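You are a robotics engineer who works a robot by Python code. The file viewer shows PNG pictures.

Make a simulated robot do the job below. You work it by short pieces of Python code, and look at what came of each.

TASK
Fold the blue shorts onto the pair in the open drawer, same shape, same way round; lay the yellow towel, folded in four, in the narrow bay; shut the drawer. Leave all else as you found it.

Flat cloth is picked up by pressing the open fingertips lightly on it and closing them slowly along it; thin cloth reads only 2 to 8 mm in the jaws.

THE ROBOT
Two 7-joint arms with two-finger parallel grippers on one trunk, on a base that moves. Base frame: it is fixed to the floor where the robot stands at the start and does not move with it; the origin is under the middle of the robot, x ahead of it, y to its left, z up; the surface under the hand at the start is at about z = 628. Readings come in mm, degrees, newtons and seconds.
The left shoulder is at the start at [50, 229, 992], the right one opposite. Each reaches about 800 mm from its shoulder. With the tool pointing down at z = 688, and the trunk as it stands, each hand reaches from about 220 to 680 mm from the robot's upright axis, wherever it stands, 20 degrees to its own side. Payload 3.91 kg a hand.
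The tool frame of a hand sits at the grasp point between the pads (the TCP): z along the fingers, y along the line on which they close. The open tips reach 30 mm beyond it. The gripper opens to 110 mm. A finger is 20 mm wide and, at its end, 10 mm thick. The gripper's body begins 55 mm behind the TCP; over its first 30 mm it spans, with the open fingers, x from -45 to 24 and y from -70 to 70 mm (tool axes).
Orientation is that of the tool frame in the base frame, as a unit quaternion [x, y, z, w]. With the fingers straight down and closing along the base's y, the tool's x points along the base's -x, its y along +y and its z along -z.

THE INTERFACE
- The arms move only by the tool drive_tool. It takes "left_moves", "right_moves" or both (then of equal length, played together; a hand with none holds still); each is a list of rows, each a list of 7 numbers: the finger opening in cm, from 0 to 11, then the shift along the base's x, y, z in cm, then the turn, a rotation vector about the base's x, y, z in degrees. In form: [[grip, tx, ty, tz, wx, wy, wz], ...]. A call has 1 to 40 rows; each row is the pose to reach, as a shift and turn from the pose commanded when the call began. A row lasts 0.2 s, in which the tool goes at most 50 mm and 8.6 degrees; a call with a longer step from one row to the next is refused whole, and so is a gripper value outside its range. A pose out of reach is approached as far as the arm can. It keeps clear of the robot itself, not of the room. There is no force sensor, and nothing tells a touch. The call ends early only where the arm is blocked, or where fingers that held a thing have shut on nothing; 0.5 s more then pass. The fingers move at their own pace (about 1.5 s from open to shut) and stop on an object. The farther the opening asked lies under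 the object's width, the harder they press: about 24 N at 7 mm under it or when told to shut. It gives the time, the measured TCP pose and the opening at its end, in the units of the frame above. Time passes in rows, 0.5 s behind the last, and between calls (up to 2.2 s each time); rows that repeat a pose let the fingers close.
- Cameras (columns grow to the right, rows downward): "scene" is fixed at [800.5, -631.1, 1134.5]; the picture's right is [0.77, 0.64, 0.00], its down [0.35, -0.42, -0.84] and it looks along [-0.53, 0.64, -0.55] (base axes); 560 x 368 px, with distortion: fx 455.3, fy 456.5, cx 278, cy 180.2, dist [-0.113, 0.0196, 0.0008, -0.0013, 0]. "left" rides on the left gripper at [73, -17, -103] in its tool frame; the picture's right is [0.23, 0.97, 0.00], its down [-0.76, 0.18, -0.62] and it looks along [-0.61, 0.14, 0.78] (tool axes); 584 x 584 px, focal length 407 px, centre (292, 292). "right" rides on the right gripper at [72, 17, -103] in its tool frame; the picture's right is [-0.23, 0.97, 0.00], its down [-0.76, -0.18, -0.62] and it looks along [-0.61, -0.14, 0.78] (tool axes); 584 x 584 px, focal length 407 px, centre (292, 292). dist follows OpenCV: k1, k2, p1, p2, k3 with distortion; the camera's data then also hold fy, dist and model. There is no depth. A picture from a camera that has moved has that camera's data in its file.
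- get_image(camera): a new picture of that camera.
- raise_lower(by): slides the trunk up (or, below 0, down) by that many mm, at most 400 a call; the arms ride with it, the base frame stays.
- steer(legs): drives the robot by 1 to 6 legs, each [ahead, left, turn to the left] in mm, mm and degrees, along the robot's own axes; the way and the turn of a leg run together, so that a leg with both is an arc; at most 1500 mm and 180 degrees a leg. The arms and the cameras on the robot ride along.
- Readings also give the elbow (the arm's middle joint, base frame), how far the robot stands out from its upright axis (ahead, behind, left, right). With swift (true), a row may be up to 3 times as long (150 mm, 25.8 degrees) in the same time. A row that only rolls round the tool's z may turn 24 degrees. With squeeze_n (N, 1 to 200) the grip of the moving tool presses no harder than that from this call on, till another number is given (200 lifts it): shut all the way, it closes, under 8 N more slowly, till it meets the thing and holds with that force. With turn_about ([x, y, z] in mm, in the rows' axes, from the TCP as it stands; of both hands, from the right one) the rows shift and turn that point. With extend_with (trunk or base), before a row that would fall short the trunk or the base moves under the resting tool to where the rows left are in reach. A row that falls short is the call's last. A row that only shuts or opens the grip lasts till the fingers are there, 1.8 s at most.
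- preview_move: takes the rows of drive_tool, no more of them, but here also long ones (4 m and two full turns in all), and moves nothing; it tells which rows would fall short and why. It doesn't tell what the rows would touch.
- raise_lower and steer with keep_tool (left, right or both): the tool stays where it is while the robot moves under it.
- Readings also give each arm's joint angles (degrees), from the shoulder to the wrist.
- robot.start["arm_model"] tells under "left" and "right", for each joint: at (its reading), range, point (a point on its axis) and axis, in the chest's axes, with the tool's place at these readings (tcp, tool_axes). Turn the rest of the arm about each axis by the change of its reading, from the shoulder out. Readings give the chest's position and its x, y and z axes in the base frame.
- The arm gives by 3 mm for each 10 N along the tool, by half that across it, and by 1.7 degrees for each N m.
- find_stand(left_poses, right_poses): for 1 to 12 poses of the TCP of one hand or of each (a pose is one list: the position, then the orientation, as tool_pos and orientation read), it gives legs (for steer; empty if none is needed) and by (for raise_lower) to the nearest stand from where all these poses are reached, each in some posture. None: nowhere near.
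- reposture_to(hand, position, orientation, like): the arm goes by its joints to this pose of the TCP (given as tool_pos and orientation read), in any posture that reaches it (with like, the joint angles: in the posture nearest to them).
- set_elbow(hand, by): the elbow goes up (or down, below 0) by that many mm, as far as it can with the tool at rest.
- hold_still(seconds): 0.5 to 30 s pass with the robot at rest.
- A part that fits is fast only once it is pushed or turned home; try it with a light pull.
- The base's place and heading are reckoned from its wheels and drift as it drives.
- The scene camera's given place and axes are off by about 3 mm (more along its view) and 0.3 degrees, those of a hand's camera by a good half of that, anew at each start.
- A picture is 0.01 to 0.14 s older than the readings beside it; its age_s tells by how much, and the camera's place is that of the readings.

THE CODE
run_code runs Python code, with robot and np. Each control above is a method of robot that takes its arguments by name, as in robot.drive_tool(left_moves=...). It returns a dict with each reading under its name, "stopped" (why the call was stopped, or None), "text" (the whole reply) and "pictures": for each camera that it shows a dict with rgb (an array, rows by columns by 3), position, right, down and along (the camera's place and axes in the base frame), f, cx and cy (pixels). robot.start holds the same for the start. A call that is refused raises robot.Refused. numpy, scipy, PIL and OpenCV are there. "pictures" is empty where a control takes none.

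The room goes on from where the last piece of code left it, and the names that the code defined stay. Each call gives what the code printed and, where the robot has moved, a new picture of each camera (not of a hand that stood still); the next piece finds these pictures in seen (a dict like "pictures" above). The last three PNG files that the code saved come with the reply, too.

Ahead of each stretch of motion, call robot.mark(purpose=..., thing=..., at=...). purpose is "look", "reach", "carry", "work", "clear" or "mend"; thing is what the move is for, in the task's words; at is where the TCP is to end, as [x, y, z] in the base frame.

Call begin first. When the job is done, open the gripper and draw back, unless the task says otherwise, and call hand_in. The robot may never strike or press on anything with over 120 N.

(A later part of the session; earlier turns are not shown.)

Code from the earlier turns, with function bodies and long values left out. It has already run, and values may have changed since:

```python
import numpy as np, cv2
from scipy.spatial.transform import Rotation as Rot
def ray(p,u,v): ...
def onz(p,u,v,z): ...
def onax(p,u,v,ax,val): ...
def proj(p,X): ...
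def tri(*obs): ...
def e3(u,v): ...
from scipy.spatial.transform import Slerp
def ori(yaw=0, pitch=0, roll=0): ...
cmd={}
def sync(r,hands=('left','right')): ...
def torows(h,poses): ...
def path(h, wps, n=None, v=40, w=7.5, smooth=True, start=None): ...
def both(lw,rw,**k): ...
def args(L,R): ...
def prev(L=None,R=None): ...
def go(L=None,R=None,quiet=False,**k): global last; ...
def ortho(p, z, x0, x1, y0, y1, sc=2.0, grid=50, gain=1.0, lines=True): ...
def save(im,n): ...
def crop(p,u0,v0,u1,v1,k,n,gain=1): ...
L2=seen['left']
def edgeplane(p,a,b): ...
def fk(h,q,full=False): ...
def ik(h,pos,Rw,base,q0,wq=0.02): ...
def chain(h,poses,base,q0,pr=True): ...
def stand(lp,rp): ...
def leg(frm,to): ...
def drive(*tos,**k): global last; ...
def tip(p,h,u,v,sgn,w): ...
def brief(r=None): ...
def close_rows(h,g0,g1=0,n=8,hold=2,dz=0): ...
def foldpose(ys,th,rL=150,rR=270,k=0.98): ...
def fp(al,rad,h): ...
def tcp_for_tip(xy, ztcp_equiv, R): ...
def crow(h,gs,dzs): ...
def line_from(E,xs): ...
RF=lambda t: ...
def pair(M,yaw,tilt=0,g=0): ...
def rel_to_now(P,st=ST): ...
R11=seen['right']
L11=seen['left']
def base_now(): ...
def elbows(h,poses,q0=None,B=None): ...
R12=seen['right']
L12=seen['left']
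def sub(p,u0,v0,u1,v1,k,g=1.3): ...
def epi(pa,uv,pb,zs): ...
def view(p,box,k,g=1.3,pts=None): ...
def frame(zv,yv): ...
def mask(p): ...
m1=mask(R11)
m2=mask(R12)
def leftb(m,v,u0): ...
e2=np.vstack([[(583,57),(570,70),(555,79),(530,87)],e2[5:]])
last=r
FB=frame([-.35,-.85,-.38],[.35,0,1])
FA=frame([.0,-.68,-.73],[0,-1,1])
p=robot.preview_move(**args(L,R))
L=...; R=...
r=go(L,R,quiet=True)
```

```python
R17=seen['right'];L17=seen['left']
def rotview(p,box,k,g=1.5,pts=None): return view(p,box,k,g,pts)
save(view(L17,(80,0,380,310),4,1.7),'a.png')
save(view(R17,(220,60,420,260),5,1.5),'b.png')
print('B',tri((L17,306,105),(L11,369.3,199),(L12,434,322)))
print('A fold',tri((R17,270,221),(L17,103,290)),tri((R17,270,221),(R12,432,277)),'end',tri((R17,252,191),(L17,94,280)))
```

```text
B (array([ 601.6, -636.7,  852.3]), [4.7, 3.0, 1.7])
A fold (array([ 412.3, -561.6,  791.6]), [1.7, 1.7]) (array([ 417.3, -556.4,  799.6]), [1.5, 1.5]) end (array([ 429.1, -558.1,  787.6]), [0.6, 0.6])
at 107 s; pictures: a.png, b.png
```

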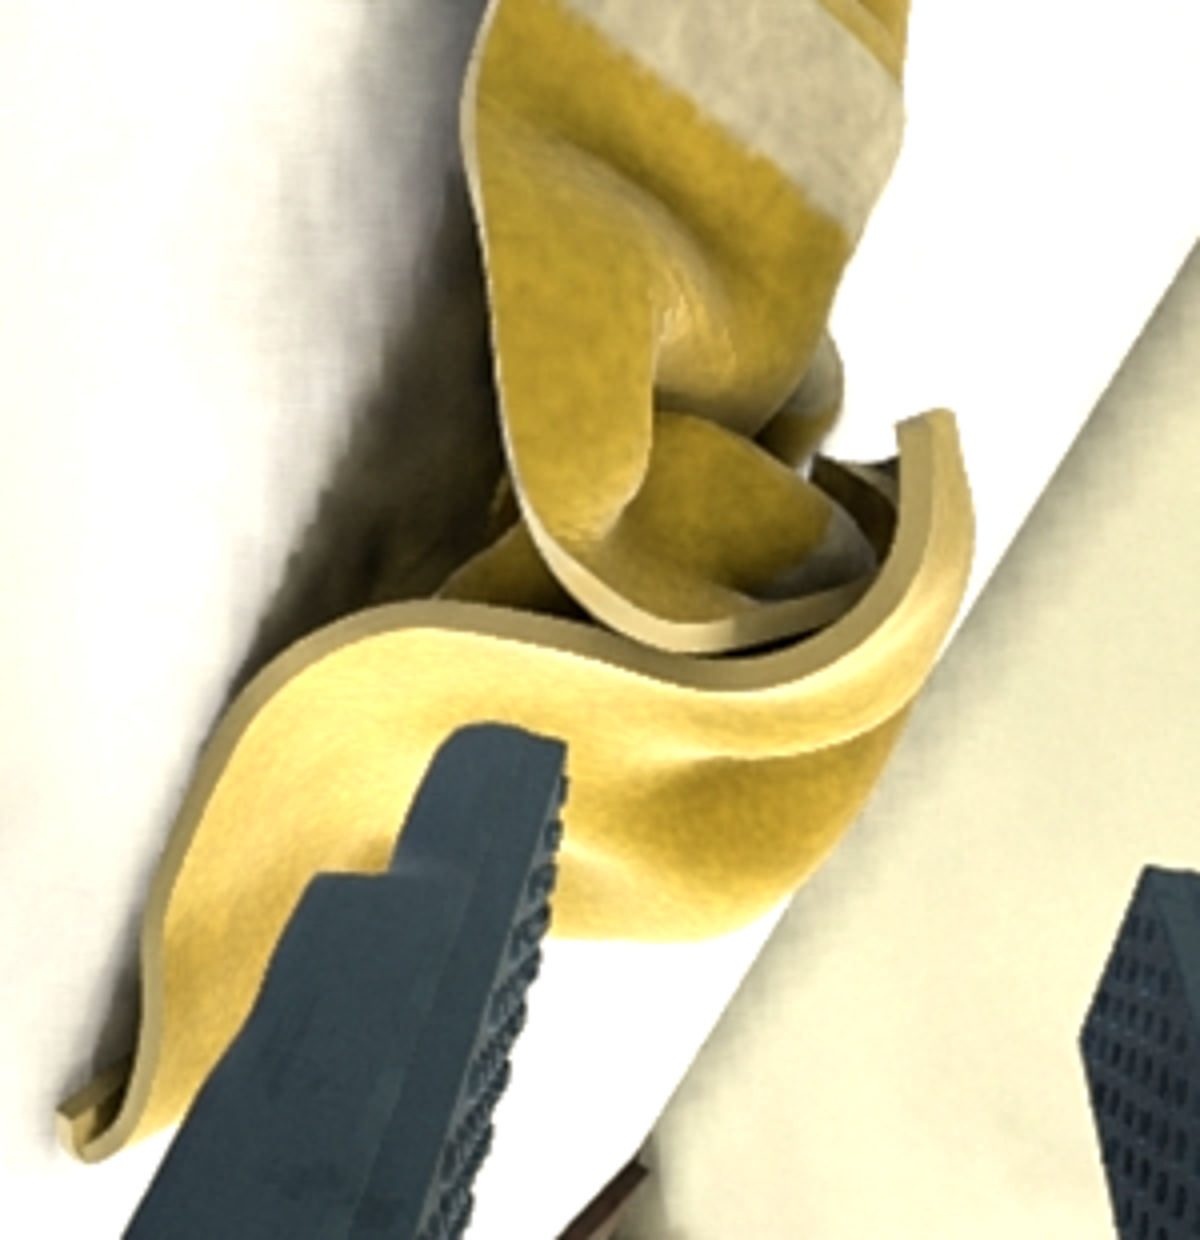

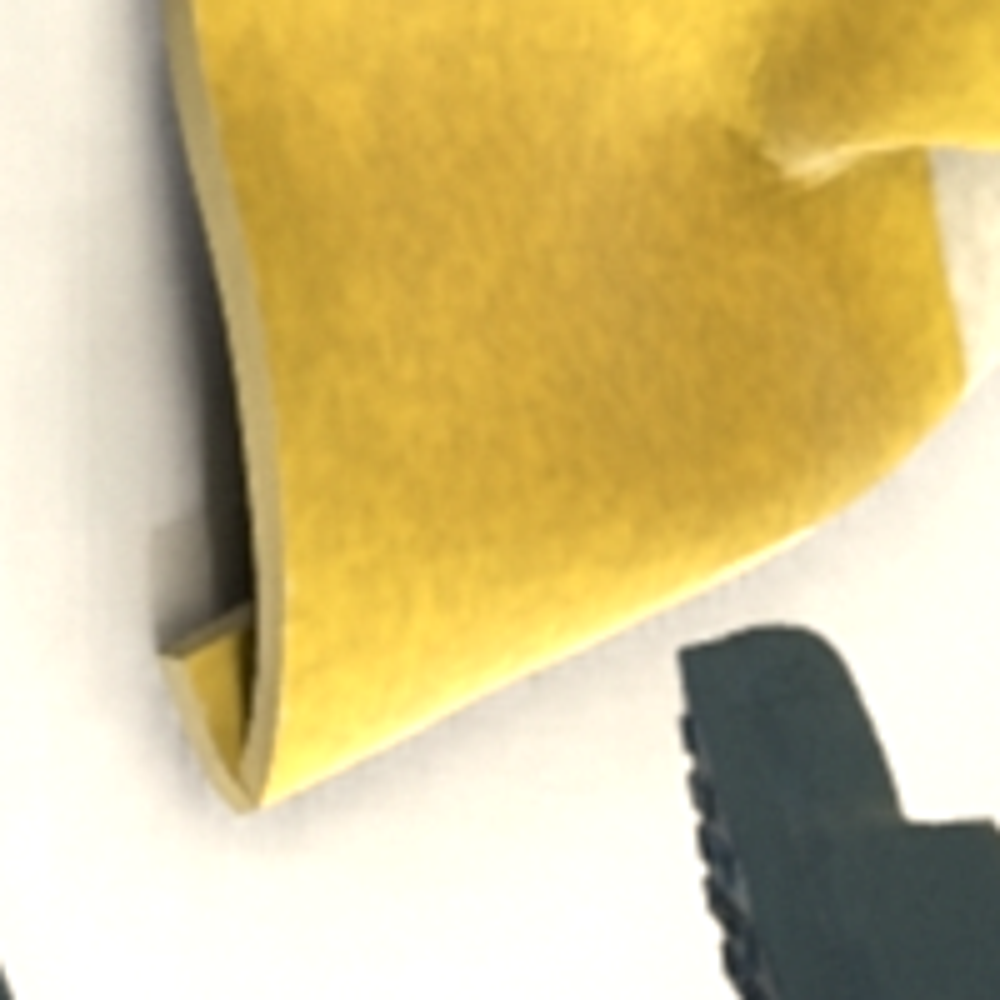

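```python
import copy
def shifted(p,d):
    q=dict(p);q['position']=np.array(p['position'])+d;return q
D=np.array([8,6,0.])
L11s,L12s,R11s,R12s=[shifted(p,D) for p in (L11,L12,R11,R12)]
print('B',tri((L17,305,106),(L11s,369.3,199),(L12s,434,322)))
def curve(pts,n=200):
    pts=np.array(pts,float);d=np.r_[0,np.cumsum(np.linalg.norm(np.diff(pts,axis=0),axis=1))];t=np.linspace(0,d[-1],n);return np.c_[np.interp(t,d,pts[:,0]),np.interp(t,d,pts[:,1])]
c17=curve([(80+u/4,v/4) for u,v in [(912,425),(915,500),(900,560),(865,615),(810,660),(740,675),(660,665),(560,635),(430,612),(350,625),(280,668),(220,745),(175,850),(150,950),(150,1030),(130,1110),(90,1155)]],400)
c12R=curve([(384+u/4,v/4) for u,v in [(798,248),(760,285),(700,325),(620,350),(520,390),(430,440),(360,505),(300,600),(265,700),(240,800),(235,840)]]+[(441,240),(438,265),(432,277)],300)
c12L=curve([(360+(u-780)/6,200+v/6) for u,v in [(1238,738),(1228,790),(1195,845),(1140,880),(1070,890),(1000,865),(930,815),(885,785)]],100)
def match(pa,uv,pb,cb):
    return min((tri((pa,*uv),(pb,*b)) for b in cb),key=lambda t:t[1][0])
for uv in c12L[::14]: print('L',match(L12s,uv,L17,c17[:200]))
for uv in c12R[::20]: print('R',match(R12s,uv,L17,c17[60:]))
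cR17=curve([(220+u/5,60+v/5) for u,v in [(180,0),(205,150),(240,300),(262,450),(270,600),(265,720),(250,795)]],12)
for uv in cR17: print('R17',match(R17,uv,L17,c17[250:]))
```

```text
B (array([ 607.9, -630.6,  852.6]), [1.7, 1.5, 0.4])
L (array([ 606.8, -633.2,  854.1]), [0.0, 0.0])
L (array([ 598.7, -630.1,  859.7]), [0.1, 0.1])
L (array([ 585.7, -628.5,  860.5]), [0.0, 0.0])
L (array([ 545.6, -648.2,  844.1]), [0.1, 0.1])
L (array([ 575.6, -612.8,  854.1]), [1.1, 1.1])
L (array([ 610.9, -577.3,  865.3]), [0.0, 0.0])
L (array([ 660.2, -536.4,  882.5]), [0.0, 0.0])
L (array([ 679.6, -518.6,  886.2]), [0.0, 0.0])
R (array([ 588. , -611.4,  861.2]), [0.1, 0.1])
R (array([ 581.8, -609.2,  855.9]), [0.0, 0.0])
R (array([ 577.1, -606.6,  848.5]), [0.1, 0.1])
R (array([ 572.8, -604.5,  838.7]), [0.0, 0.0])
R (array([ 566.9, -603.6,  827.3]), [0.0, 0.0])
R (array([ 559.1, -603.1,  815.2]), [0.1, 0.1])
R (array([ 549.8, -601.1,  804.3]), [0.0, 0.0])
R (array([ 539.7, -596.7,  797.1]), [0.0, 0.0])
R (array([ 529. , -590.5,  793.6]), [0.0, 0.0])
R (array([ 515.8, -585.7,  791.4]), [0.0, 0.0])
R (array([ 502.9, -579.6,  791.9]), [0.1, 0.1])
R (array([ 492. , -571. ,  796.3]), [0.0, 0.0])
R (array([ 481.6, -562.7,  803.6]), [0.0, 0.0])
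R (array([ 464.4, -559.6,  804.7]), [0.0, 0.0])
R (array([ 440. , -560. ,  799.9]), [0.1, 0.1])
R17 (array([ 480. , -575. ,  792.5]), [0.0, 0.0])
R17 (array([ 474.8, -574.2,  792.7]), [0.0, 0.0])
R17 (array([ 470.1, -571.5,  795.6]), [0.0, 0.0])
R17 (array([ 465. , -570. ,  797.4]), [0.0, 0.0])
R17 (array([ 459.4, -569.3,  797.9]), [0.0, 0.0])
R17 (array([ 453.4, -569. ,  797.5]), [0.0, 0.0])
R17 (array([ 447.4, -568. ,  797.6]), [0.0, 0.0])
R17 (array([ 441.6, -566.2,  798.2]), [0.1, 0.1])
R17 (array([ 435.1, -565.1,  797.5]), [0.1, 0.1])
R17 (array([ 427.9, -564. ,  795.7]), [0.0, 0.0])
R17 (array([ 420.5, -562.7,  793.7]), [0.1, 0.1])
R17 (array([ 412.9, -562.2,  790.8]), [1.4, 1.4])
at 107 s; pictures: none, as the robot has not moved
```

```python
L2s=shifted(L2,np.array([0,0,0.]))
Bp=np.array([607.9,-630.6,852.6]);off=Bp-onz(L2,357,354,852.6);print('L2 offset',off);L2s=shifted(L2,off)
loop17=curve([(80+u/4,v/4) for u,v in [(490,10),(468,90),(475,200),(495,350),(515,480),(560,570),(620,620),(690,637),(770,622),(860,595)]],300)
loop2=curve([(260+(u-780)/6,260+v/6) for u,v in [(1400,455),(1450,430),(1463,375),(1420,365),(1370,385),(1335,440)]],10)
for uv in loop2: print('loop',match(L2s,uv,L17,loop17))
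loopR=curve([(384+u/4,v/4) for u,v in [(410,0),(425,80),(445,150),(490,230),(560,275),(630,288),(710,270),(770,235)]],10)
for uv in loopR: print('loopR',match(R12s,uv,L17,loop17))
e2=curve([(330,275),(340,300),(348,320),(353,337),(357,354)],9)
for uv in e2: print('edge',match(L2s,uv,L17,c17[:250]))
for uv in [(350,355),(340,357),(330,358),(315,357),(300,357)]:
    print('long edge',match(L2s,uv,L11s,curve([(369.3,199),(380,200),(390,206),(402,213),(405,217)],50)))
```

```text
L2 offset [15.7 13.8  0. ]
loop (array([ 587.8, -601.6,  849.8]), [0.1, 0.1])
loop (array([ 590.6, -595. ,  847.8]), [0.1, 0.1])
loop (array([ 593. , -589.2,  844.8]), [0.1, 0.1])
loop (array([ 623.9, -602.9,  800.9]), [0.0, 0.0])
loop (array([ 600.5, -590.3,  821.8]), [1.3, 1.3])
loop (array([ 594.6, -594.8,  820.3]), [1.3, 1.3])
loop (array([ 605.5, -609.3,  802.2]), [0.0, 0.0])
loop (array([ 617. , -625.3,  786.2]), [0.0, 0.0])
loop (array([ 577.5, -606.4,  839.7]), [0.0, 0.0])
loop (array([ 576.9, -611.9,  845. ]), [0.0, 0.0])
loopR (array([ 620. , -599.5,  805.4]), [0.0, 0.0])
loopR (array([ 614. , -595.4,  812. ]), [0.0, 0.0])
loopR (array([ 607.4, -593.3,  817.2]), [0.0, 0.0])
loopR (array([ 597.7, -599.5,  815.9]), [0.0, 0.0])
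loopR (array([ 583.1, -615.9,  806.7]), [0.0, 0.0])
loopR (array([ 547.5, -680.6,  759.6]), [0.0, 0.0])
loopR (array([ 485.6, -800.8,  672.2]), [0.0, 0.0])
loopR (array([ 418.9, -941.1,  578.9]), [0.0, 0.0])
loopR (array([ 585.1, -610.1,  851.1]), [0.0, 0.0])
loopR (array([ 587.8, -614.5,  854.8]), [0.0, 0.0])
edge (array([ 516.5, -597.5,  783.5]), [5.9, 5.9])
edge (array([ 525.9, -596.4,  790.7]), [0.2, 0.2])
edge (array([ 539.5, -601.4,  797. ]), [0.1, 0.1])
edge (array([ 550.9, -605. ,  806.9]), [0.0, 0.0])
edge (array([ 559.8, -606.9,  820.1]), [0.0, 0.0])
edge (array([ 567.3, -608.6,  834.4]), [0.1, 0.1])
edge (array([ 574.1, -611. ,  848.5]), [0.1, 0.1])
edge (array([ 583. , -615.4,  859.3]), [0.1, 0.1])
edge (array([ 600.2, -625.5,  861.1]), [0.0, 0.0])
long edge (array([ 603.4, -640.1,  851.2]), [0.1, 0.1])
long edge (array([ 597.2, -654.3,  849.8]), [0.1, 0.1])
long edge (array([ 589.1, -667.2,  848.7]), [0.1, 0.1])
long edge (array([ 576.3, -685.9,  842.8]), [0.2, 0.2])
long edge (array([ 563. , -704.9,  838.9]), [0.1, 0.1])
at 107 s; pictures: none, as the robot has not moved
```

```python
aB=np.array([-.47,-.84,-.27]);aB/=np.linalg.norm(aB);FB=frame(aB,[.2,-.1,1])
fA=np.array([-.15,-.989,0]);aA=fA*np.sin(np.radians(55))+[0,0,-np.cos(np.radians(55))];FA=frame(aA,[0,0,1])
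gB=np.array([601.5,-627,855]);gA=np.array([446,-567,818.])
L,R=both([(gB-aB*75+[0,0,3],FB,3.2),(gB-aB*45,FB,3.2)],[(gA-fA*36+[0,0,18],FA,3.4),(gA-fA*28,FA,3.4)],v=18)
p=robot.preview_move(**args(L,R));print(len(L),p['text']);print(elbows('left',L[-1:]))
if 'every row' in p['text']:
    robot.mark(purpose="reach",thing="the yellow towel",at=list(gA))
    r=go(L,R,quiet=True);brief()
```

```text
6 every row is in reach
[[ 777.1 -140.3  868.5    0.    41.7   15.9  -27.9   70.4   57.6  -32.  -104.5]]
left [622.8, -589.3, 867.0] dev [ 0.1 -0.1 -0.2] w 32.2 q [  43.   18.  -32.   70.   59.  -30. -102.]
right [449.9, -539.4, 817.4] dev [-0.3 -0.1 -0.6] w 33.6 q [  87.    9. -115.   77. -147.   69.   17.]
t 108.4 chest [449.2, 94.4, 1080.4] base [448.9, 95.0, -84.9]
at 108 s; pictures: scene, right, left
```

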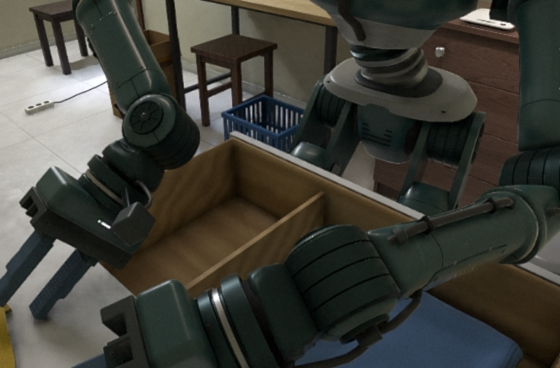

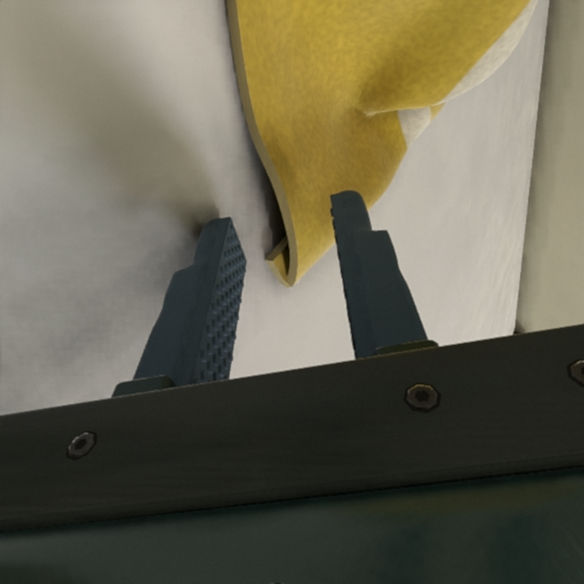

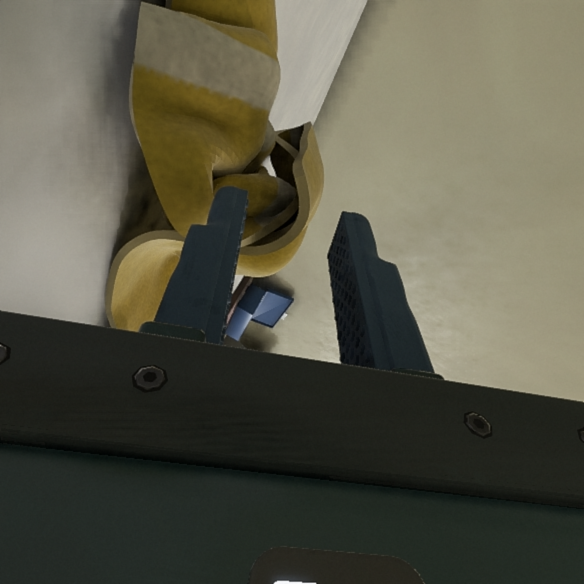

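```python
R18=seen['right'];L18=seen['left']
def fingerpts(h,pos,R,w):
    return [np.array(pos)+R.apply([x,sg*w/2,30]) for sg in(-1,1) for x in(10,-10)]
save(view(L18,(200,90,380,300),6,1.7,[Bp,gB]+fingerpts('left',last['left_tool_pos'],FB,32)),'a.png')
save(view(R18,(180,120,380,310),6,1.6,[[429.1,-558.1,787.6],[441.6,-566.2,798.2],[459.4,-569.3,797.9]]+fingerpts('right',last['right_tool_pos'],FA,33.6)),'b.png')
```

```text
at 108 s; pictures: a.png, b.png
```

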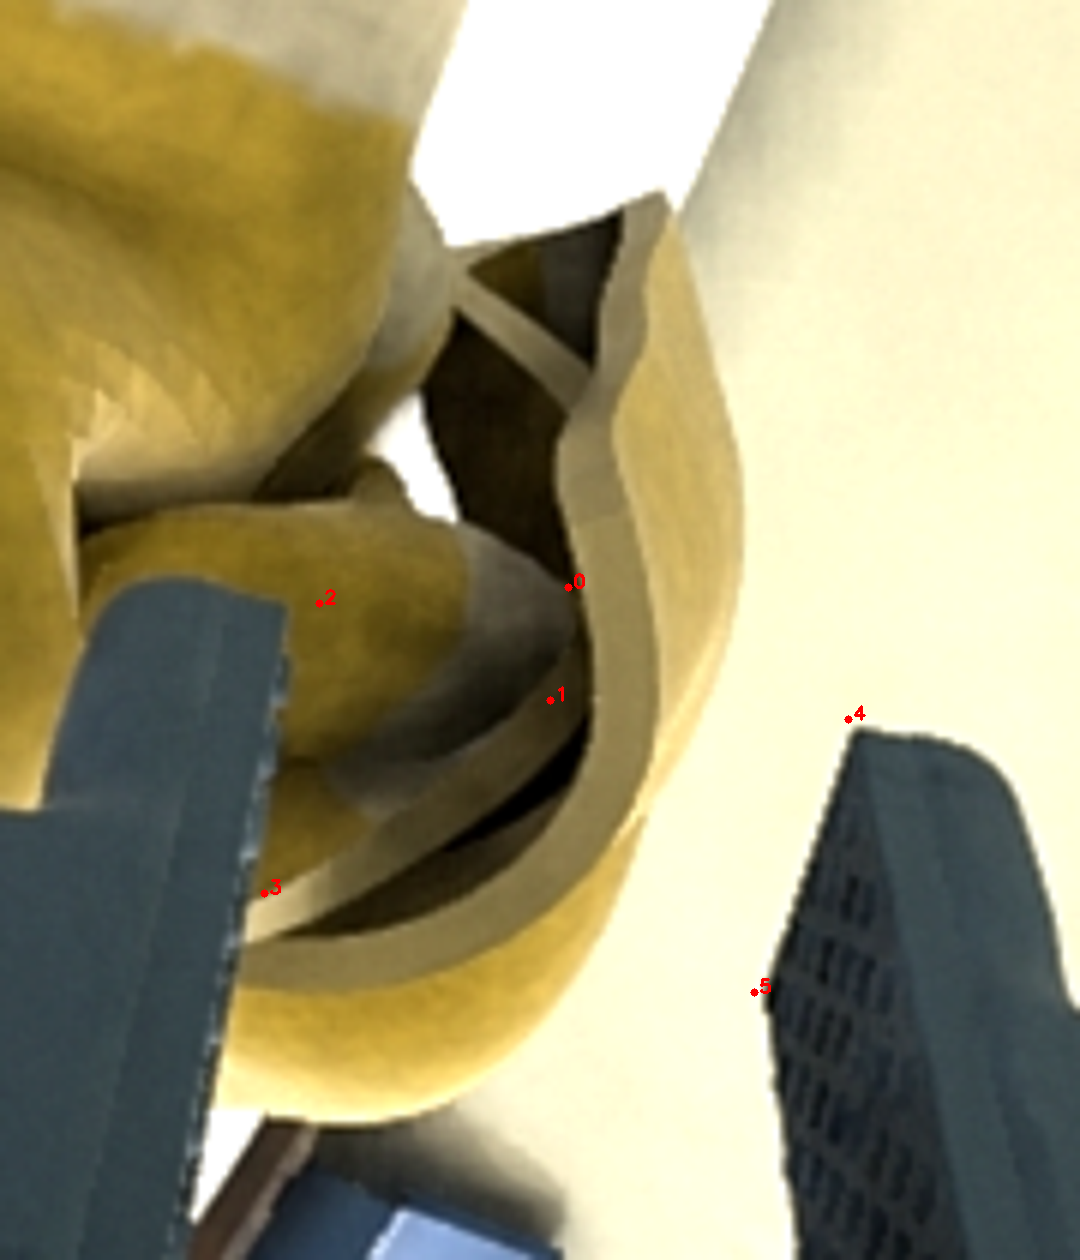

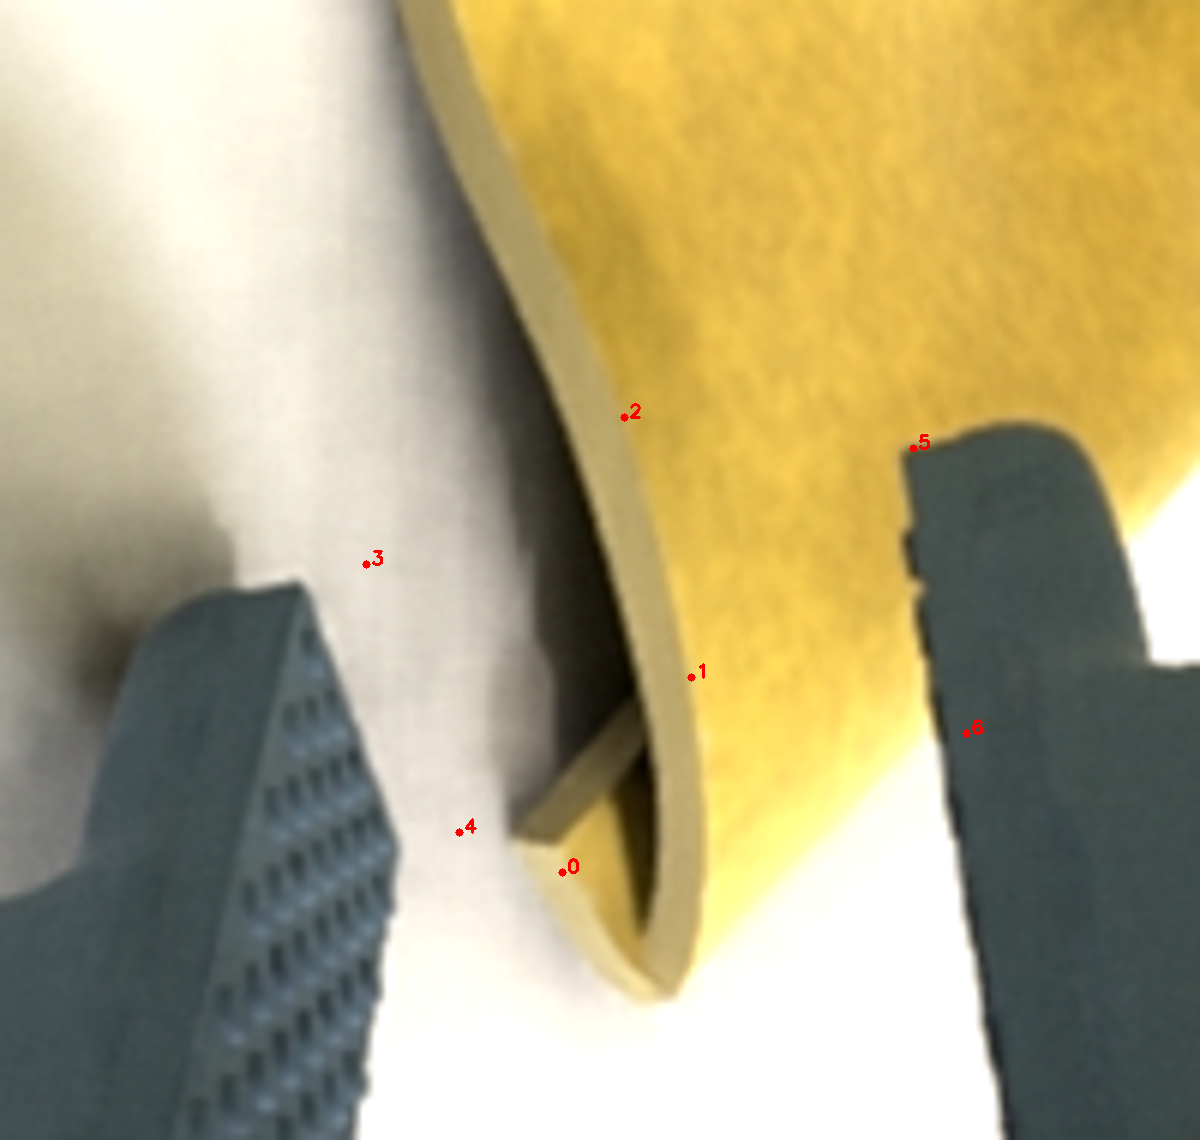

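```python
z18=lambda u,v:(200+(u+.5)/6-.5,90+(v+.5)/6-.5);z17=lambda u,v:(80+(u+.5)/4-.5,(v+.5)/4-.5)
print('B',tri((L18,*z18(598,518)),(L17,*z17(912,428))),tri((L18,*z18(598,518)),(L12s,435,322)),tri((L18,*z18(598,518)),(L2s,357,354)))
lo18=curve([z18(*p) for p in[(245,925),(330,875),(430,805),(520,725),(580,665)]],8)
lo12=curve([(360+(u-780)/6,200+v/6) for u,v in [(905,745),(940,800),(1000,840),(1070,855),(1130,850),(1180,830)]],200)
for uv in lo18: print('loop',match(L18,uv,L12s,lo12))
fl18=curve([z18(*p) for p in[(245,965),(400,955),(530,890),(615,770),(625,660),(598,518)]],10)
for uv in fl18: print('flap',match(L18,uv,L12s,curve(c12L,300)))
print('lump tip',tri((L18,*z18(470,535)),(L17,*z17(830,512))),'return edge',tri((L18,*z18(460,280)),(L17,*z17(815,462))))
# express in the grasp frame
def loc(P): return FB.inv().apply(np.array(P)-gB)
```

```text
B (array([ 605. , -639.2,  851.3]), [0.3, 0.3]) (array([ 605.2, -636.7,  851.4]), [1.9, 1.9]) (array([ 610.8, -632.9,  851.1]), [1.4, 1.4])
loop (array([ 563.8, -621.6,  841.7]), [0.0, 0.0])
loop (array([ 562.4, -627.1,  843.6]), [0.1, 0.1])
loop (array([ 564.1, -631.2,  845.9]), [0.0, 0.0])
loop (array([ 566.1, -635.2,  847.9]), [0.0, 0.0])
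loop (array([ 570.8, -637.4,  849.9]), [0.1, 0.1])
loop (array([ 575.5, -639.6,  851.6]), [0.1, 0.1])
loop (array([ 577.6, -640.9,  852.5]), [2.3, 2.3])
loop (array([ 581. , -641. ,  853.7]), [4.6, 4.6])
flap (array([ 556.4, -622.5,  842.6]), [0.0, 0.0])
flap (array([ 559.3, -624.9,  847.9]), [0.0, 0.0])
flap (array([ 567.9, -624. ,  853.5]), [0.0, 0.0])
flap (array([ 573.3, -626.7,  857. ]), [0.1, 0.1])
flap (array([ 582.5, -626.8,  860. ]), [0.0, 0.0])
flap (array([ 587.5, -630.1,  860.5]), [0.0, 0.0])
flap (array([ 597.7, -629.1,  860.4]), [0.0, 0.0])
flap (array([ 604.2, -630.1,  858.3]), [0.0, 0.0])
flap (array([ 609.3, -630.8,  855.4]), [0.0, 0.0])
flap (array([ 601.7, -640.1,  851.1]), [1.5, 1.5])
lump tip (array([ 570.6, -660.5,  840. ]), [0.3, 0.3]) return edge (array([ 537.8, -714.3,  818.4]), [1.8, 1.8])
at 108 s; pictures: none, as the robot has not moved
```

```python
zr=lambda u,v:(180+(u+.5)/6-.5,120+(v+.5)/6-.5)
print('tuck end',onz(R18,*zr(535,838),785),onz(R18,*zr(640,715),785),'shadow/table',onz(R18,*zr(110,660),782))
aB=np.array([-.34,-.905,-.26]);aB/=np.linalg.norm(aB);FB=frame(aB,[.2,-.1,1])
gB=np.array([602.5,-624.5,855]);gA=np.array([449,-566,815.5])
L,R=both([(gB-aB*22,FB,3.0),(gB,FB,3.0)],[(gA-fA*22,FA,3.4),(gA,FA,3.4)],v=9)
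robot.mark(purpose="reach",thing="the yellow towel",at=list(gA))
r=go(L,R,quiet=True);brief()
```

```text
tuck end [ 430.6 -559.3  785. ] [ 430.1 -572.8  785. ] shadow/table [ 462.8 -539.5  782. ]
left [602.3, -624.5, 853.6] dev [-0.2  0.  -1.4] w 29.3 q [ 45.   8. -29.  60.  38. -24. -90.]
right [450.6, -563.7, 817.4] dev [1.6 2.3 1.9] w 33.4 q [  86.    8. -115.   70. -145.   64.   13.]
t 110.7 chest [449.2, 95.3, 1080.1] base [448.9, 95.0, -84.8]
at 111 s; pictures: scene, right, left
```

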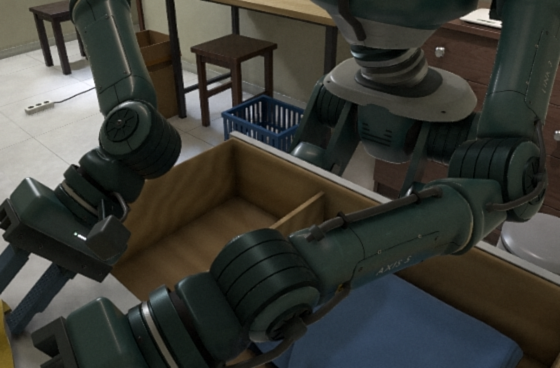

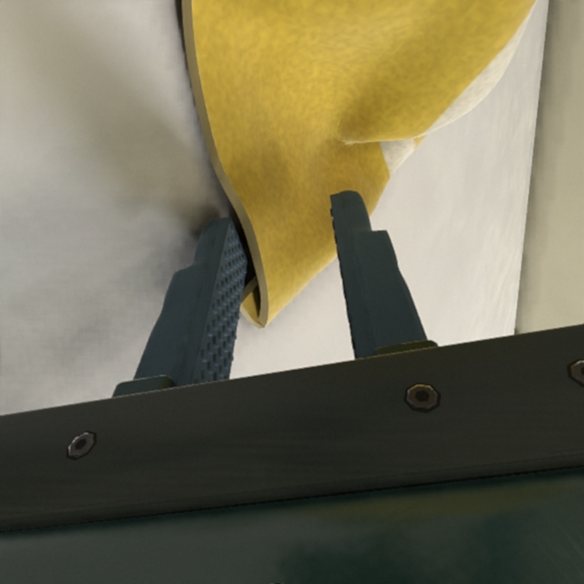

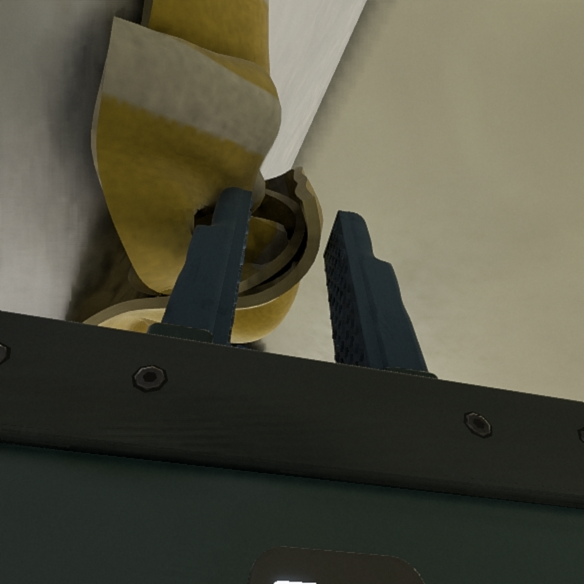

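```python
R19=seen['right'];L19=seen['left']
save(view(L19,(200,140,380,350),6,1.8,[[607,-636,851]]),'a.png')
save(view(R19,(180,150,380,340),6,1.8,[[430.6,-559.3,785],[441.6,-566.2,798.2],[459.4,-569.3,797.9]]),'b.png')
```

```text
at 111 s; pictures: a.png, b.png
```

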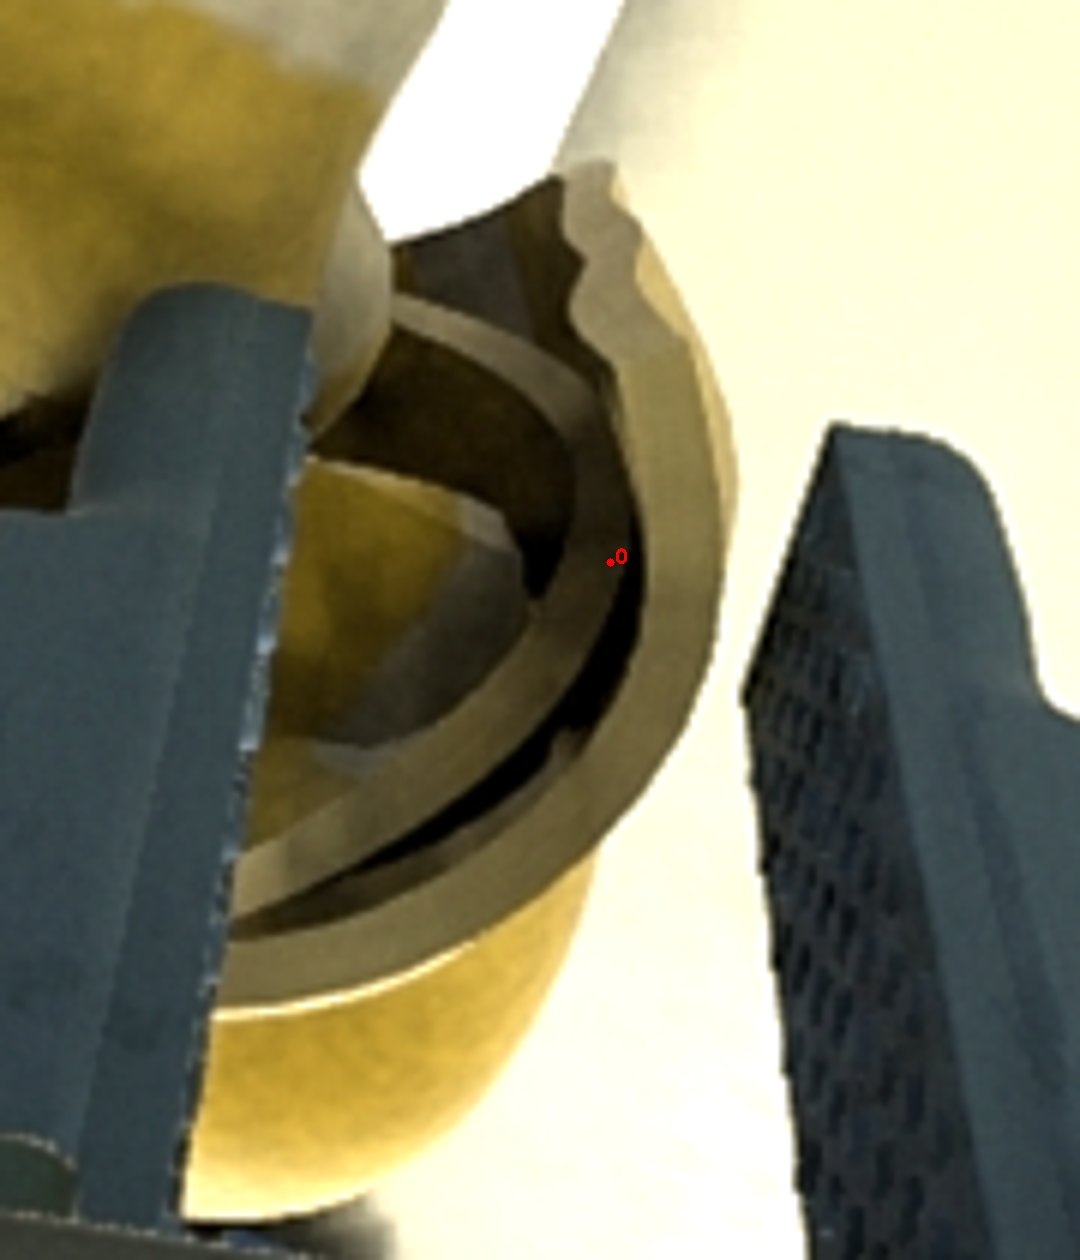

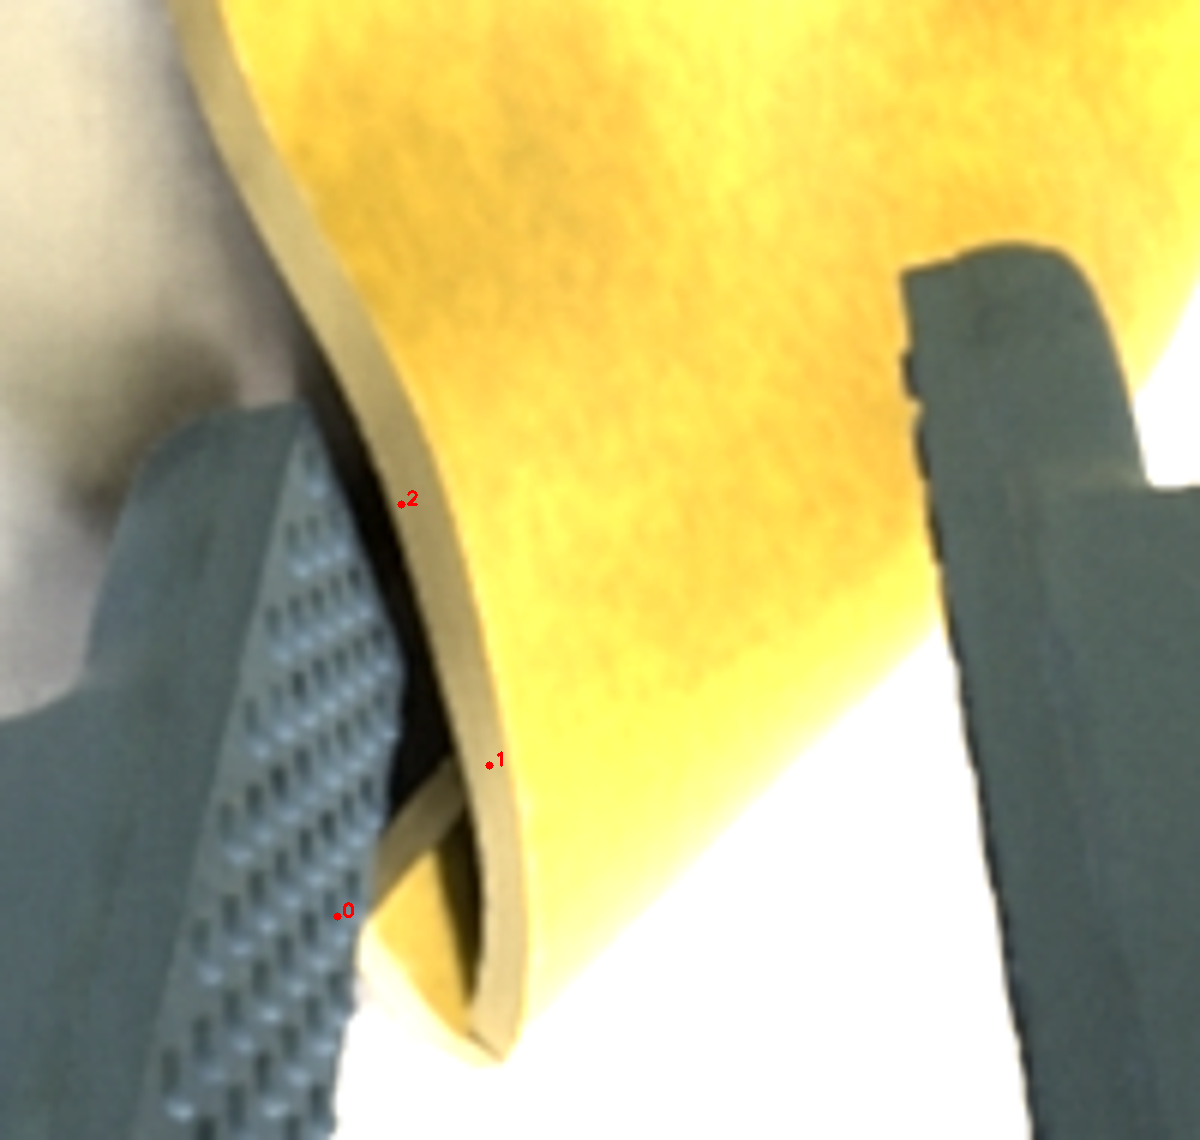

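```python
z19=lambda u,v:(200+(u+.5)/6-.5,140+(v+.5)/6-.5)
for obs in [((L19,*z19(650,358)),(L18,*z18(598,518))),((L19,*z19(650,358)),(L18,*z18(598,518)),(L17,*z17(912,428))),((L19,*z19(650,358)),(L12s,435,322)),((L19,*z19(650,358)),(L2s,357,354)),((L19,*z19(650,358)),(L11s,369.5,199))]:
    X,e=tri(*obs);print(X,e,FB.inv().apply(X-np.array(last['left_tool_pos'])))
lo19=curve([z19(*p) for p in[(240,895),(400,800),(520,690),(590,560),(600,450),(560,380),(400,305)]],10)
lo18d=curve([z18(*p) for p in[(245,925),(330,875),(430,805),(520,725),(580,665),(600,520),(578,390),(460,280)]],300)
for uv in lo19:
    X,e=match(L19,uv,L12s,lo12);print('loop',X,e,FB.inv().apply(X-np.array(last['left_tool_pos'])))
fl19=curve([z19(*p) for p in[(230,975),(400,930),(560,830),(670,660),(685,520),(650,358)]],10)
for uv in fl19:
    X,e=match(L19,uv,L12s,curve(c12L,300));print('flap',X,e,FB.inv().apply(X-np.array(last['left_tool_pos'])))
```

```text
[ 646.6 -605.1  851.8] [3.8, 3.8] [ 36.1  -2.5 -32.1]
[ 602.5 -646.8  849.3] [6.4, 4.4, 2.2] [ 7.5  3.  21.2]
[ 606.8 -641.5  848.8] [6.6, 6.6] [10.1  1.4 15.1]
[ 617.2 -637.1  845.7] [2.6, 2.6] [19.2 -1.7  8.4]
[ 607.8 -639.4  847.7] [7.2, 7.2] [10.7 -0.2 13.1]
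loop [ 552.2 -641.1  840.2] [0.1, 0.1] [-39.1 -13.4  35.5]
loop [ 556.9 -645.2  843.7] [0.0, 0.0] [-34.2  -8.2  36.7]
loop [ 565.6 -646.3  847.1] [0.0, 0.0] [-26.5  -3.6  33.9]
loop [ 570.3 -647.5  848.8] [2.4, 2.4] [-22.2  -1.1  32.9]
loop [ 575.6 -647.1  850.1] [5.6, 5.6] [-17.6   0.6  30.4]
loop [ 581.  -646.5  850.8] [8.6, 8.6] [-12.9   1.8  27.8]
loop [ 584.6 -646.8  850.1] [11.5, 11.5] [-9.3  1.6 27.1]
loop [ 583.8 -650.2  847.3] [13.8, 13.8] [-8.5 -0.  31.2]
loop [ 572.6 -660.8  841.1] [14.6, 14.6] [-14.5  -3.9  46.1]
loop [ 557.3 -674.9  832.9] [15.4, 15.4] [-23.   -9.   66.2]
flap [ 544.1 -639.7  842.2] [0.0, 0.0] [-47.5 -12.9  36.5]
flap [ 553.3 -639.9  847.4] [0.0, 0.0] [-39.9  -6.8  32.2]
flap [ 563.1 -639.5  852. ] [0.0, 0.0] [-31.9  -1.5  27.3]
flap [ 573.6 -639.1  854.8] [0.0, 0.0] [-22.8   2.3  22.6]
flap [ 585.9 -636.7  856.6] [0.0, 0.0] [-12.4   4.7  15.8]
flap [ 596.9 -635.1  856.4] [0.0, 0.0] [-2.6  5.3 10.7]
flap [ 610.  -630.3  855.7] [0.1, 0.1] [8.4 4.7 2.1]
flap [ 608.4 -634.9  854. ] [2.3, 2.3] [8.6 4.4 7.2]
flap [ 606.  -640.   851.5] [4.4, 4.4] [ 8.4  3.4 13.3]
flap [ 603.9 -644.8  848.7] [6.6, 6.6] [ 8.4  2.  19.1]
at 111 s; pictures: none, as the robot has not moved
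```

```python
for p,rows,u0 in ((L18,(178,184,192,200),288),(L19,(201,206,214,224,232),297)):
    for v in rows: print(v,p['rgb'][v,u0:u0+30,0].astype(int))
    print()
def tooloc(p,h_pos,R,uv,depth):
    o,d=ray(p,*uv);X=o+d*depth/(d@p['along']);return X,R.inv().apply(X-h_pos)
print('depth18',(np.array([606,-637,851])-L18['position'])@L18['along'])
for dep in (125,135,145,155): print(dep,tooloc(L19,np.array(last['left_tool_pos']),FB,(308,199.5),dep),tooloc(L19,np.array(last['left_tool_pos']),FB,(312,250),dep+8)[1])
print('band corner',tri((L19,113,18),(L18,141,3)),tri((L19,102,96),(L18,133,65)),tri((L18,133,65),(L17,207,0)))
```

```text
178 [ 12  10  13  12  11  11  50 100  96  93  91  89  90  90  91  91  88  94 119 123 120 118 119 120 122 120 119 120 121 124]
184 [ 49  42  23  11  11  13  10  34  82  96  94  91  89  90  89  90  91  91  91 107 123 124 122 120 124 126 124 121 123 122]
192 [ 42  38  36  35  36  37  35  31  27  51  90  90  88  87  87  87  89  89  88  85  93 127 128 124 126 126 127 127 128 128]
200 [ 18  17  15  14  17  27  28  26  24  21  42  88  90  86  85  86  86  87  87  86  83  98 129 127 127 130 133 137 147 155]

201 [ 21  18  20  20  28  63  86  85  82  80  80  79  79  79  80  80  81  81  85 121 120 123 154 155 153 154 153 153 154 153]
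206 [ 34  31  27  30  37  41  61  85  84  81  80  77  77  77  77  78  79  78  76  81 114 119 112 123 155 154 152 153 153 152]
214 [ 18  18  19  20  21  23  44  66  75  82  81  78  76  78  78  76  77  78  79  76  75  89 114 114 115 136 157 154 154 154]
224 [ 21  20  20  21  19  18  19  16  18  41  65  73  72  72  74  74  74  75  74  72  71  71  73  98 107 119 159 159 157 157]
232 [ 21  21  21  21  19  18  17   7   1   0  33  73  73  70  71  71  70  71  73  73  70  69  67  88 138 160 157 157 157 157]

depth18 161.57456000000002
125 (array([ 615.3, -641.8,  847.6]), array([18.4,  1.4, 12.8])) [2.7 6.8 9.9]
135 (array([ 608.4, -649.4,  847.5]), array([14.2,  2.8, 22. ])) [-2.4  8.5 18.4]
145 (array([ 601.5, -657. ,  847.3]), array([ 9.9,  4.2, 31.3])) [-7.6 10.2 26.8]
155 (array([ 594.5, -664.5,  847.1]), array([ 5.7,  5.6, 40.5])) [-12.7  11.9  35.3]
band corner (array([ 634.9, -641.5,  780.7]), [0.6, 0.6]) (array([ 615.1, -635.2,  780.7]), [0.8, 0.8]) (array([ 619.1, -631.3,  783.6]), [0.8, 0.8])
at 111 s; pictures: none, as the robot has not moved
```

```python
gB2=gB+FB.apply([5,4,9]);gA2=gA+fA*10+[0,0,1]
L=[((gB+gB2)/2,FB,2.8),(gB2,FB,2.4),(gB2,FB,0)]
R=[((gA+gA2)/2,FA,3.4),(gA2,FA,3.3),(gA2+fA*1+[0,0,-4],FA,0)]
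R[2]=(gA2,FA,0)
robot.mark(purpose="reach",thing="the yellow towel",at=list(gA2))
r=go(L,R,quiet=True);brief()
```

```text
left [604.0, -635.7, 854.0] dev [-0.6 -0.4 -1.4] w 2.9 q [ 48.   8. -31.  56.  42. -22. -92.]
right [447.4, -575.6, 815.6] dev [-0.1  0.3 -0.9] w 2.6 q [  86.    7. -115.   67. -146.   63.   12.]
t 113.0 chest [449.5, 94.3, 1080.3] base [448.9, 95.0, -84.8]
at 113 s; pictures: scene, right, left
```

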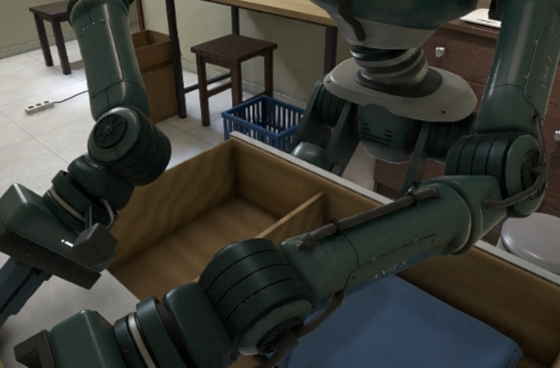

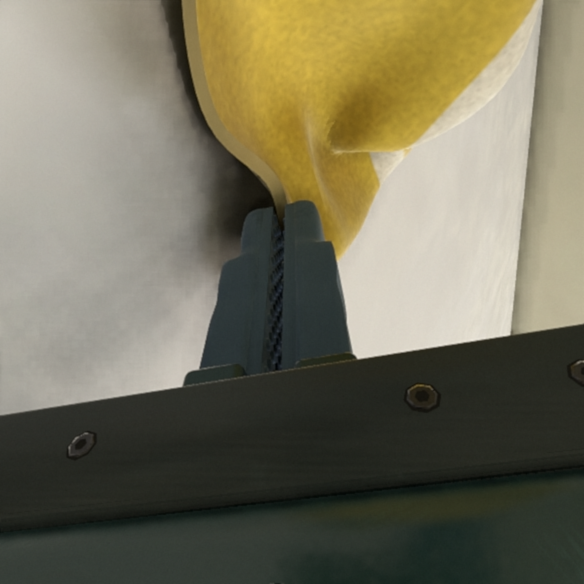

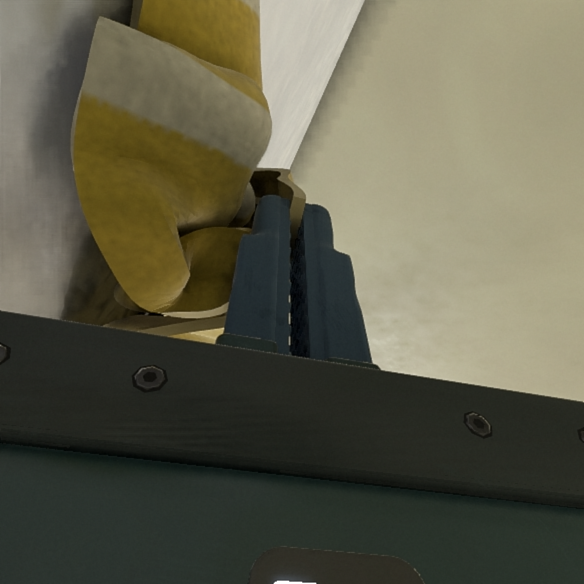

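```python
def tp(M,half,tilt,yaw=-180,g=0):
    R=ori(yaw,0,tilt);d=Rot.from_euler('z',yaw,degrees=True).apply([half,0,0])
    return (np.array(M,float)-d,R,g),(np.array(M,float)+d,R,g)
pl=cmd['left'][0];pr=cmd['right'][0]
a1,b1=tp((520,-590,960),92,52,-188);a2,b2=tp((515,-570,1110),95,42,-180)
L,R=both([(pl+[2,4,30],None,0),a1,a2],[(pr+[-3,-2,45],None,0),b1,b2],v=24)
p=robot.preview_move(**args(L,R));print(len(L),p['text']);print(elbows('left',L[3::4]))
if 'every row' in p['text']:
    robot.mark(purpose="work",thing="the yellow towel",at=list(R[-1][0]))
    r=go(L,R,quiet=True);brief()
```

```text
15 every row is in reach
[[ 744.5 -181.7  902.4    0.    51.5    9.2  -29.5   68.4   26.2  -46.   -77.1]
 [ 738.6 -215.8  960.7    0.    64.1    7.7  -32.6   70.7   22.6  -75.4  -71.4]
 [ 726.1 -235.5 1016.     0.    74.9    5.   -31.4   67.7   23.9  -89.5  -68.6]]
left [609.5, -570.1, 1108.9] dev [-0.5 -0.1 -1.1] w 2.9 q [ 81.   2. -29.  63.  23. -96. -69.]
right [420.4, -570.0, 1108.8] dev [ 0.4  0.  -1.2] w 2.6 q [ 112.   16.  -96.   66. -105.   76.  -32.]
t 116.5 chest [449.5, 94.2, 1080.3] base [448.9, 95.0, -84.8]
at 117 s; pictures: scene, right, left
```

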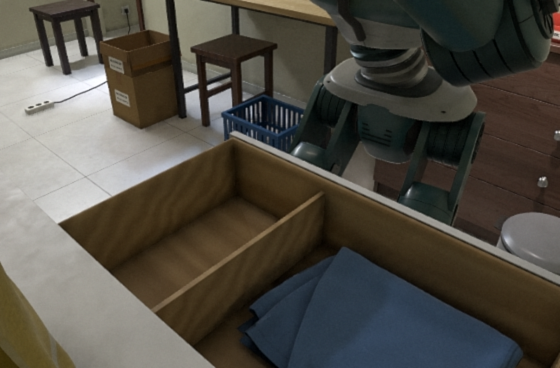

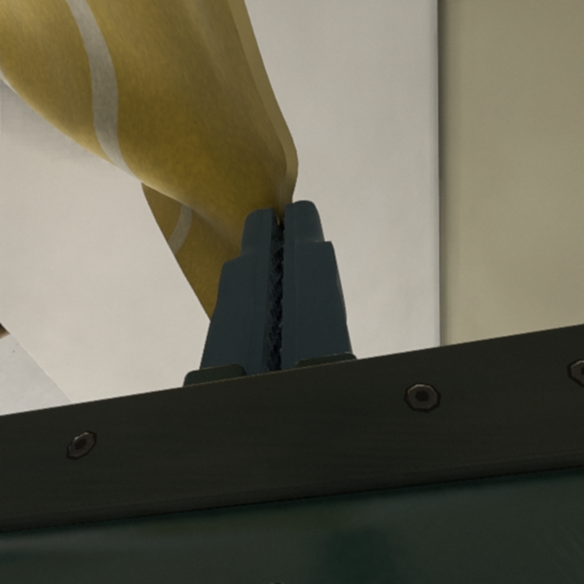

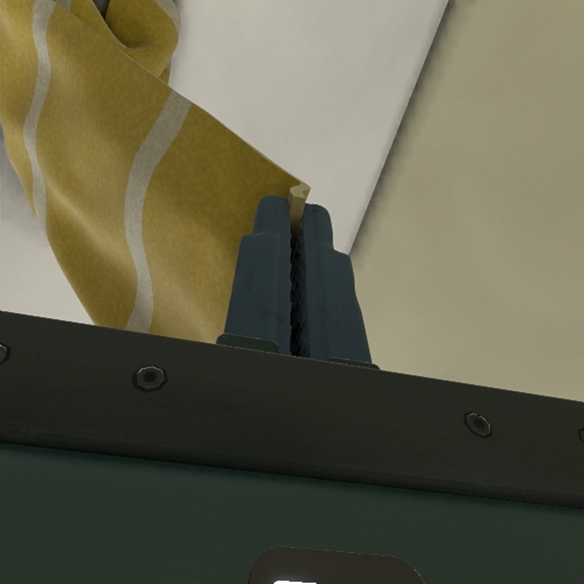

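```python
R20=seen['right'];L20=seen['left']
robot.mark(purpose="work",thing="the yellow towel",at=[420,-570,1309])
r=robot.raise_lower(by=200);last=r;sync(r);cmd['left'][2]=cmd['right'][2]=0;brief()
```

```text
left [609.6, -570.2, 1308.1] dev [0. 0. 0.] w 2.9 q [ 81.   2. -28.  63.  22. -96. -69.]
right [420.4, -570.3, 1308.5] dev [0. 0. 0.] w 2.6 q [ 113.   16.  -97.   66. -104.   75.  -32.]
t 119.5 chest [449.5, 94.3, 1279.8] base [448.9, 95.0, -84.8]
at 120 s; pictures: scene, right, left
```

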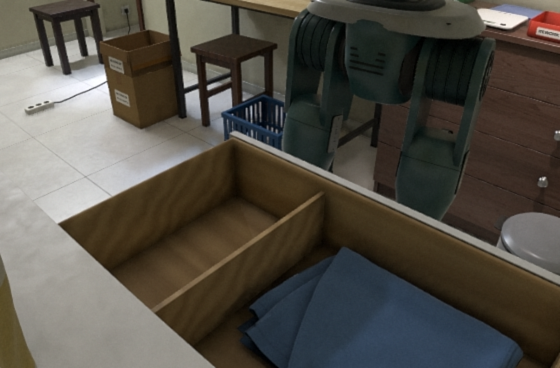

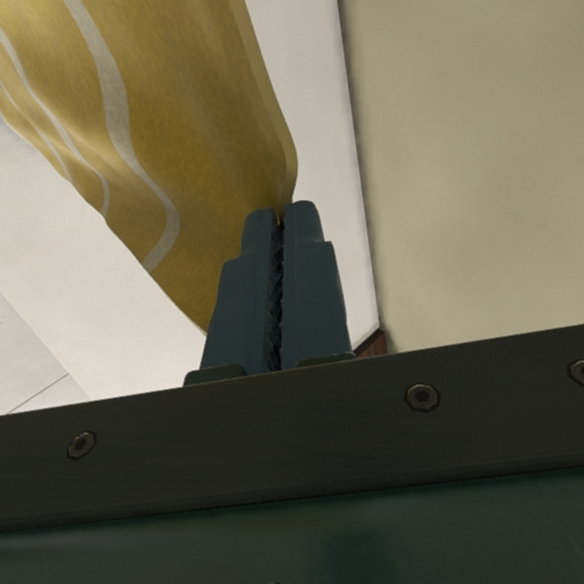

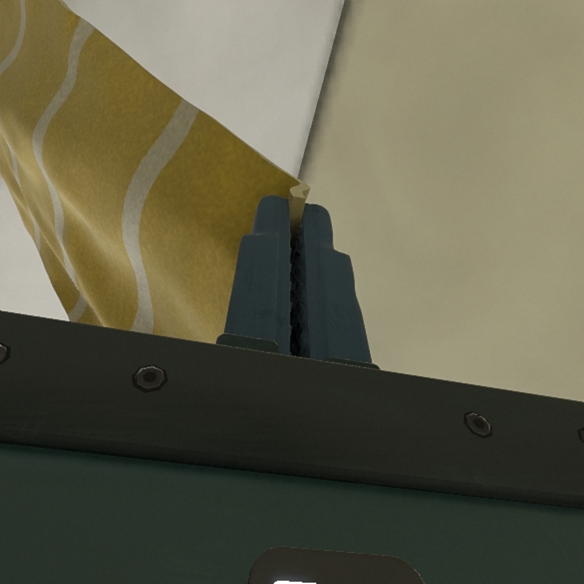

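```python
R21=seen['right'];L21=seen['left']
a2,b2=tp((505,-400,1320),101,40,-177)
L,R=both([a2],[b2],v=22)
p=robot.preview_move(**args(L,R));print(len(L),p['text']);print(elbows('left',L[3::3]))
if 'every row' in p['text']:
    robot.mark(purpose="carry",thing="the yellow towel",at=list(R[-1][0]))
    r=go(L,R,quiet=True);brief();print(r['left_elbow'])
```

```text
10 every row is in reach
[[ 725.  -236.2 1218.3    0.    75.3    4.5  -27.4   83.3   22.5 -110.2  -63.5]
 [ 798.3 -221.7 1254.4    0.    82.3   19.4  -44.1   97.8   45.8 -112.   -42.4]
 [ 831.9 -206.8 1286.5    0.    88.9   26.6  -52.1  107.2   58.2 -112.   -30.1]]
left [604.4, -394.1, 1319.9] dev [-1.5  0.6 -0.1] w 2.9 q [  86.   24.  -48.  107.   55. -115.  -32.]
right [404.6, -404.5, 1321.3] dev [0.5 0.8 1.3] w 2.6 q [122.  31. -92. 106. -98.  87. -12.]
t 124.4 chest [449.1, 94.0, 1278.9] base [448.9, 94.9, -84.8]
[819.9, -213.2, 1273.0]
at 124 s; pictures: scene, right, left
```

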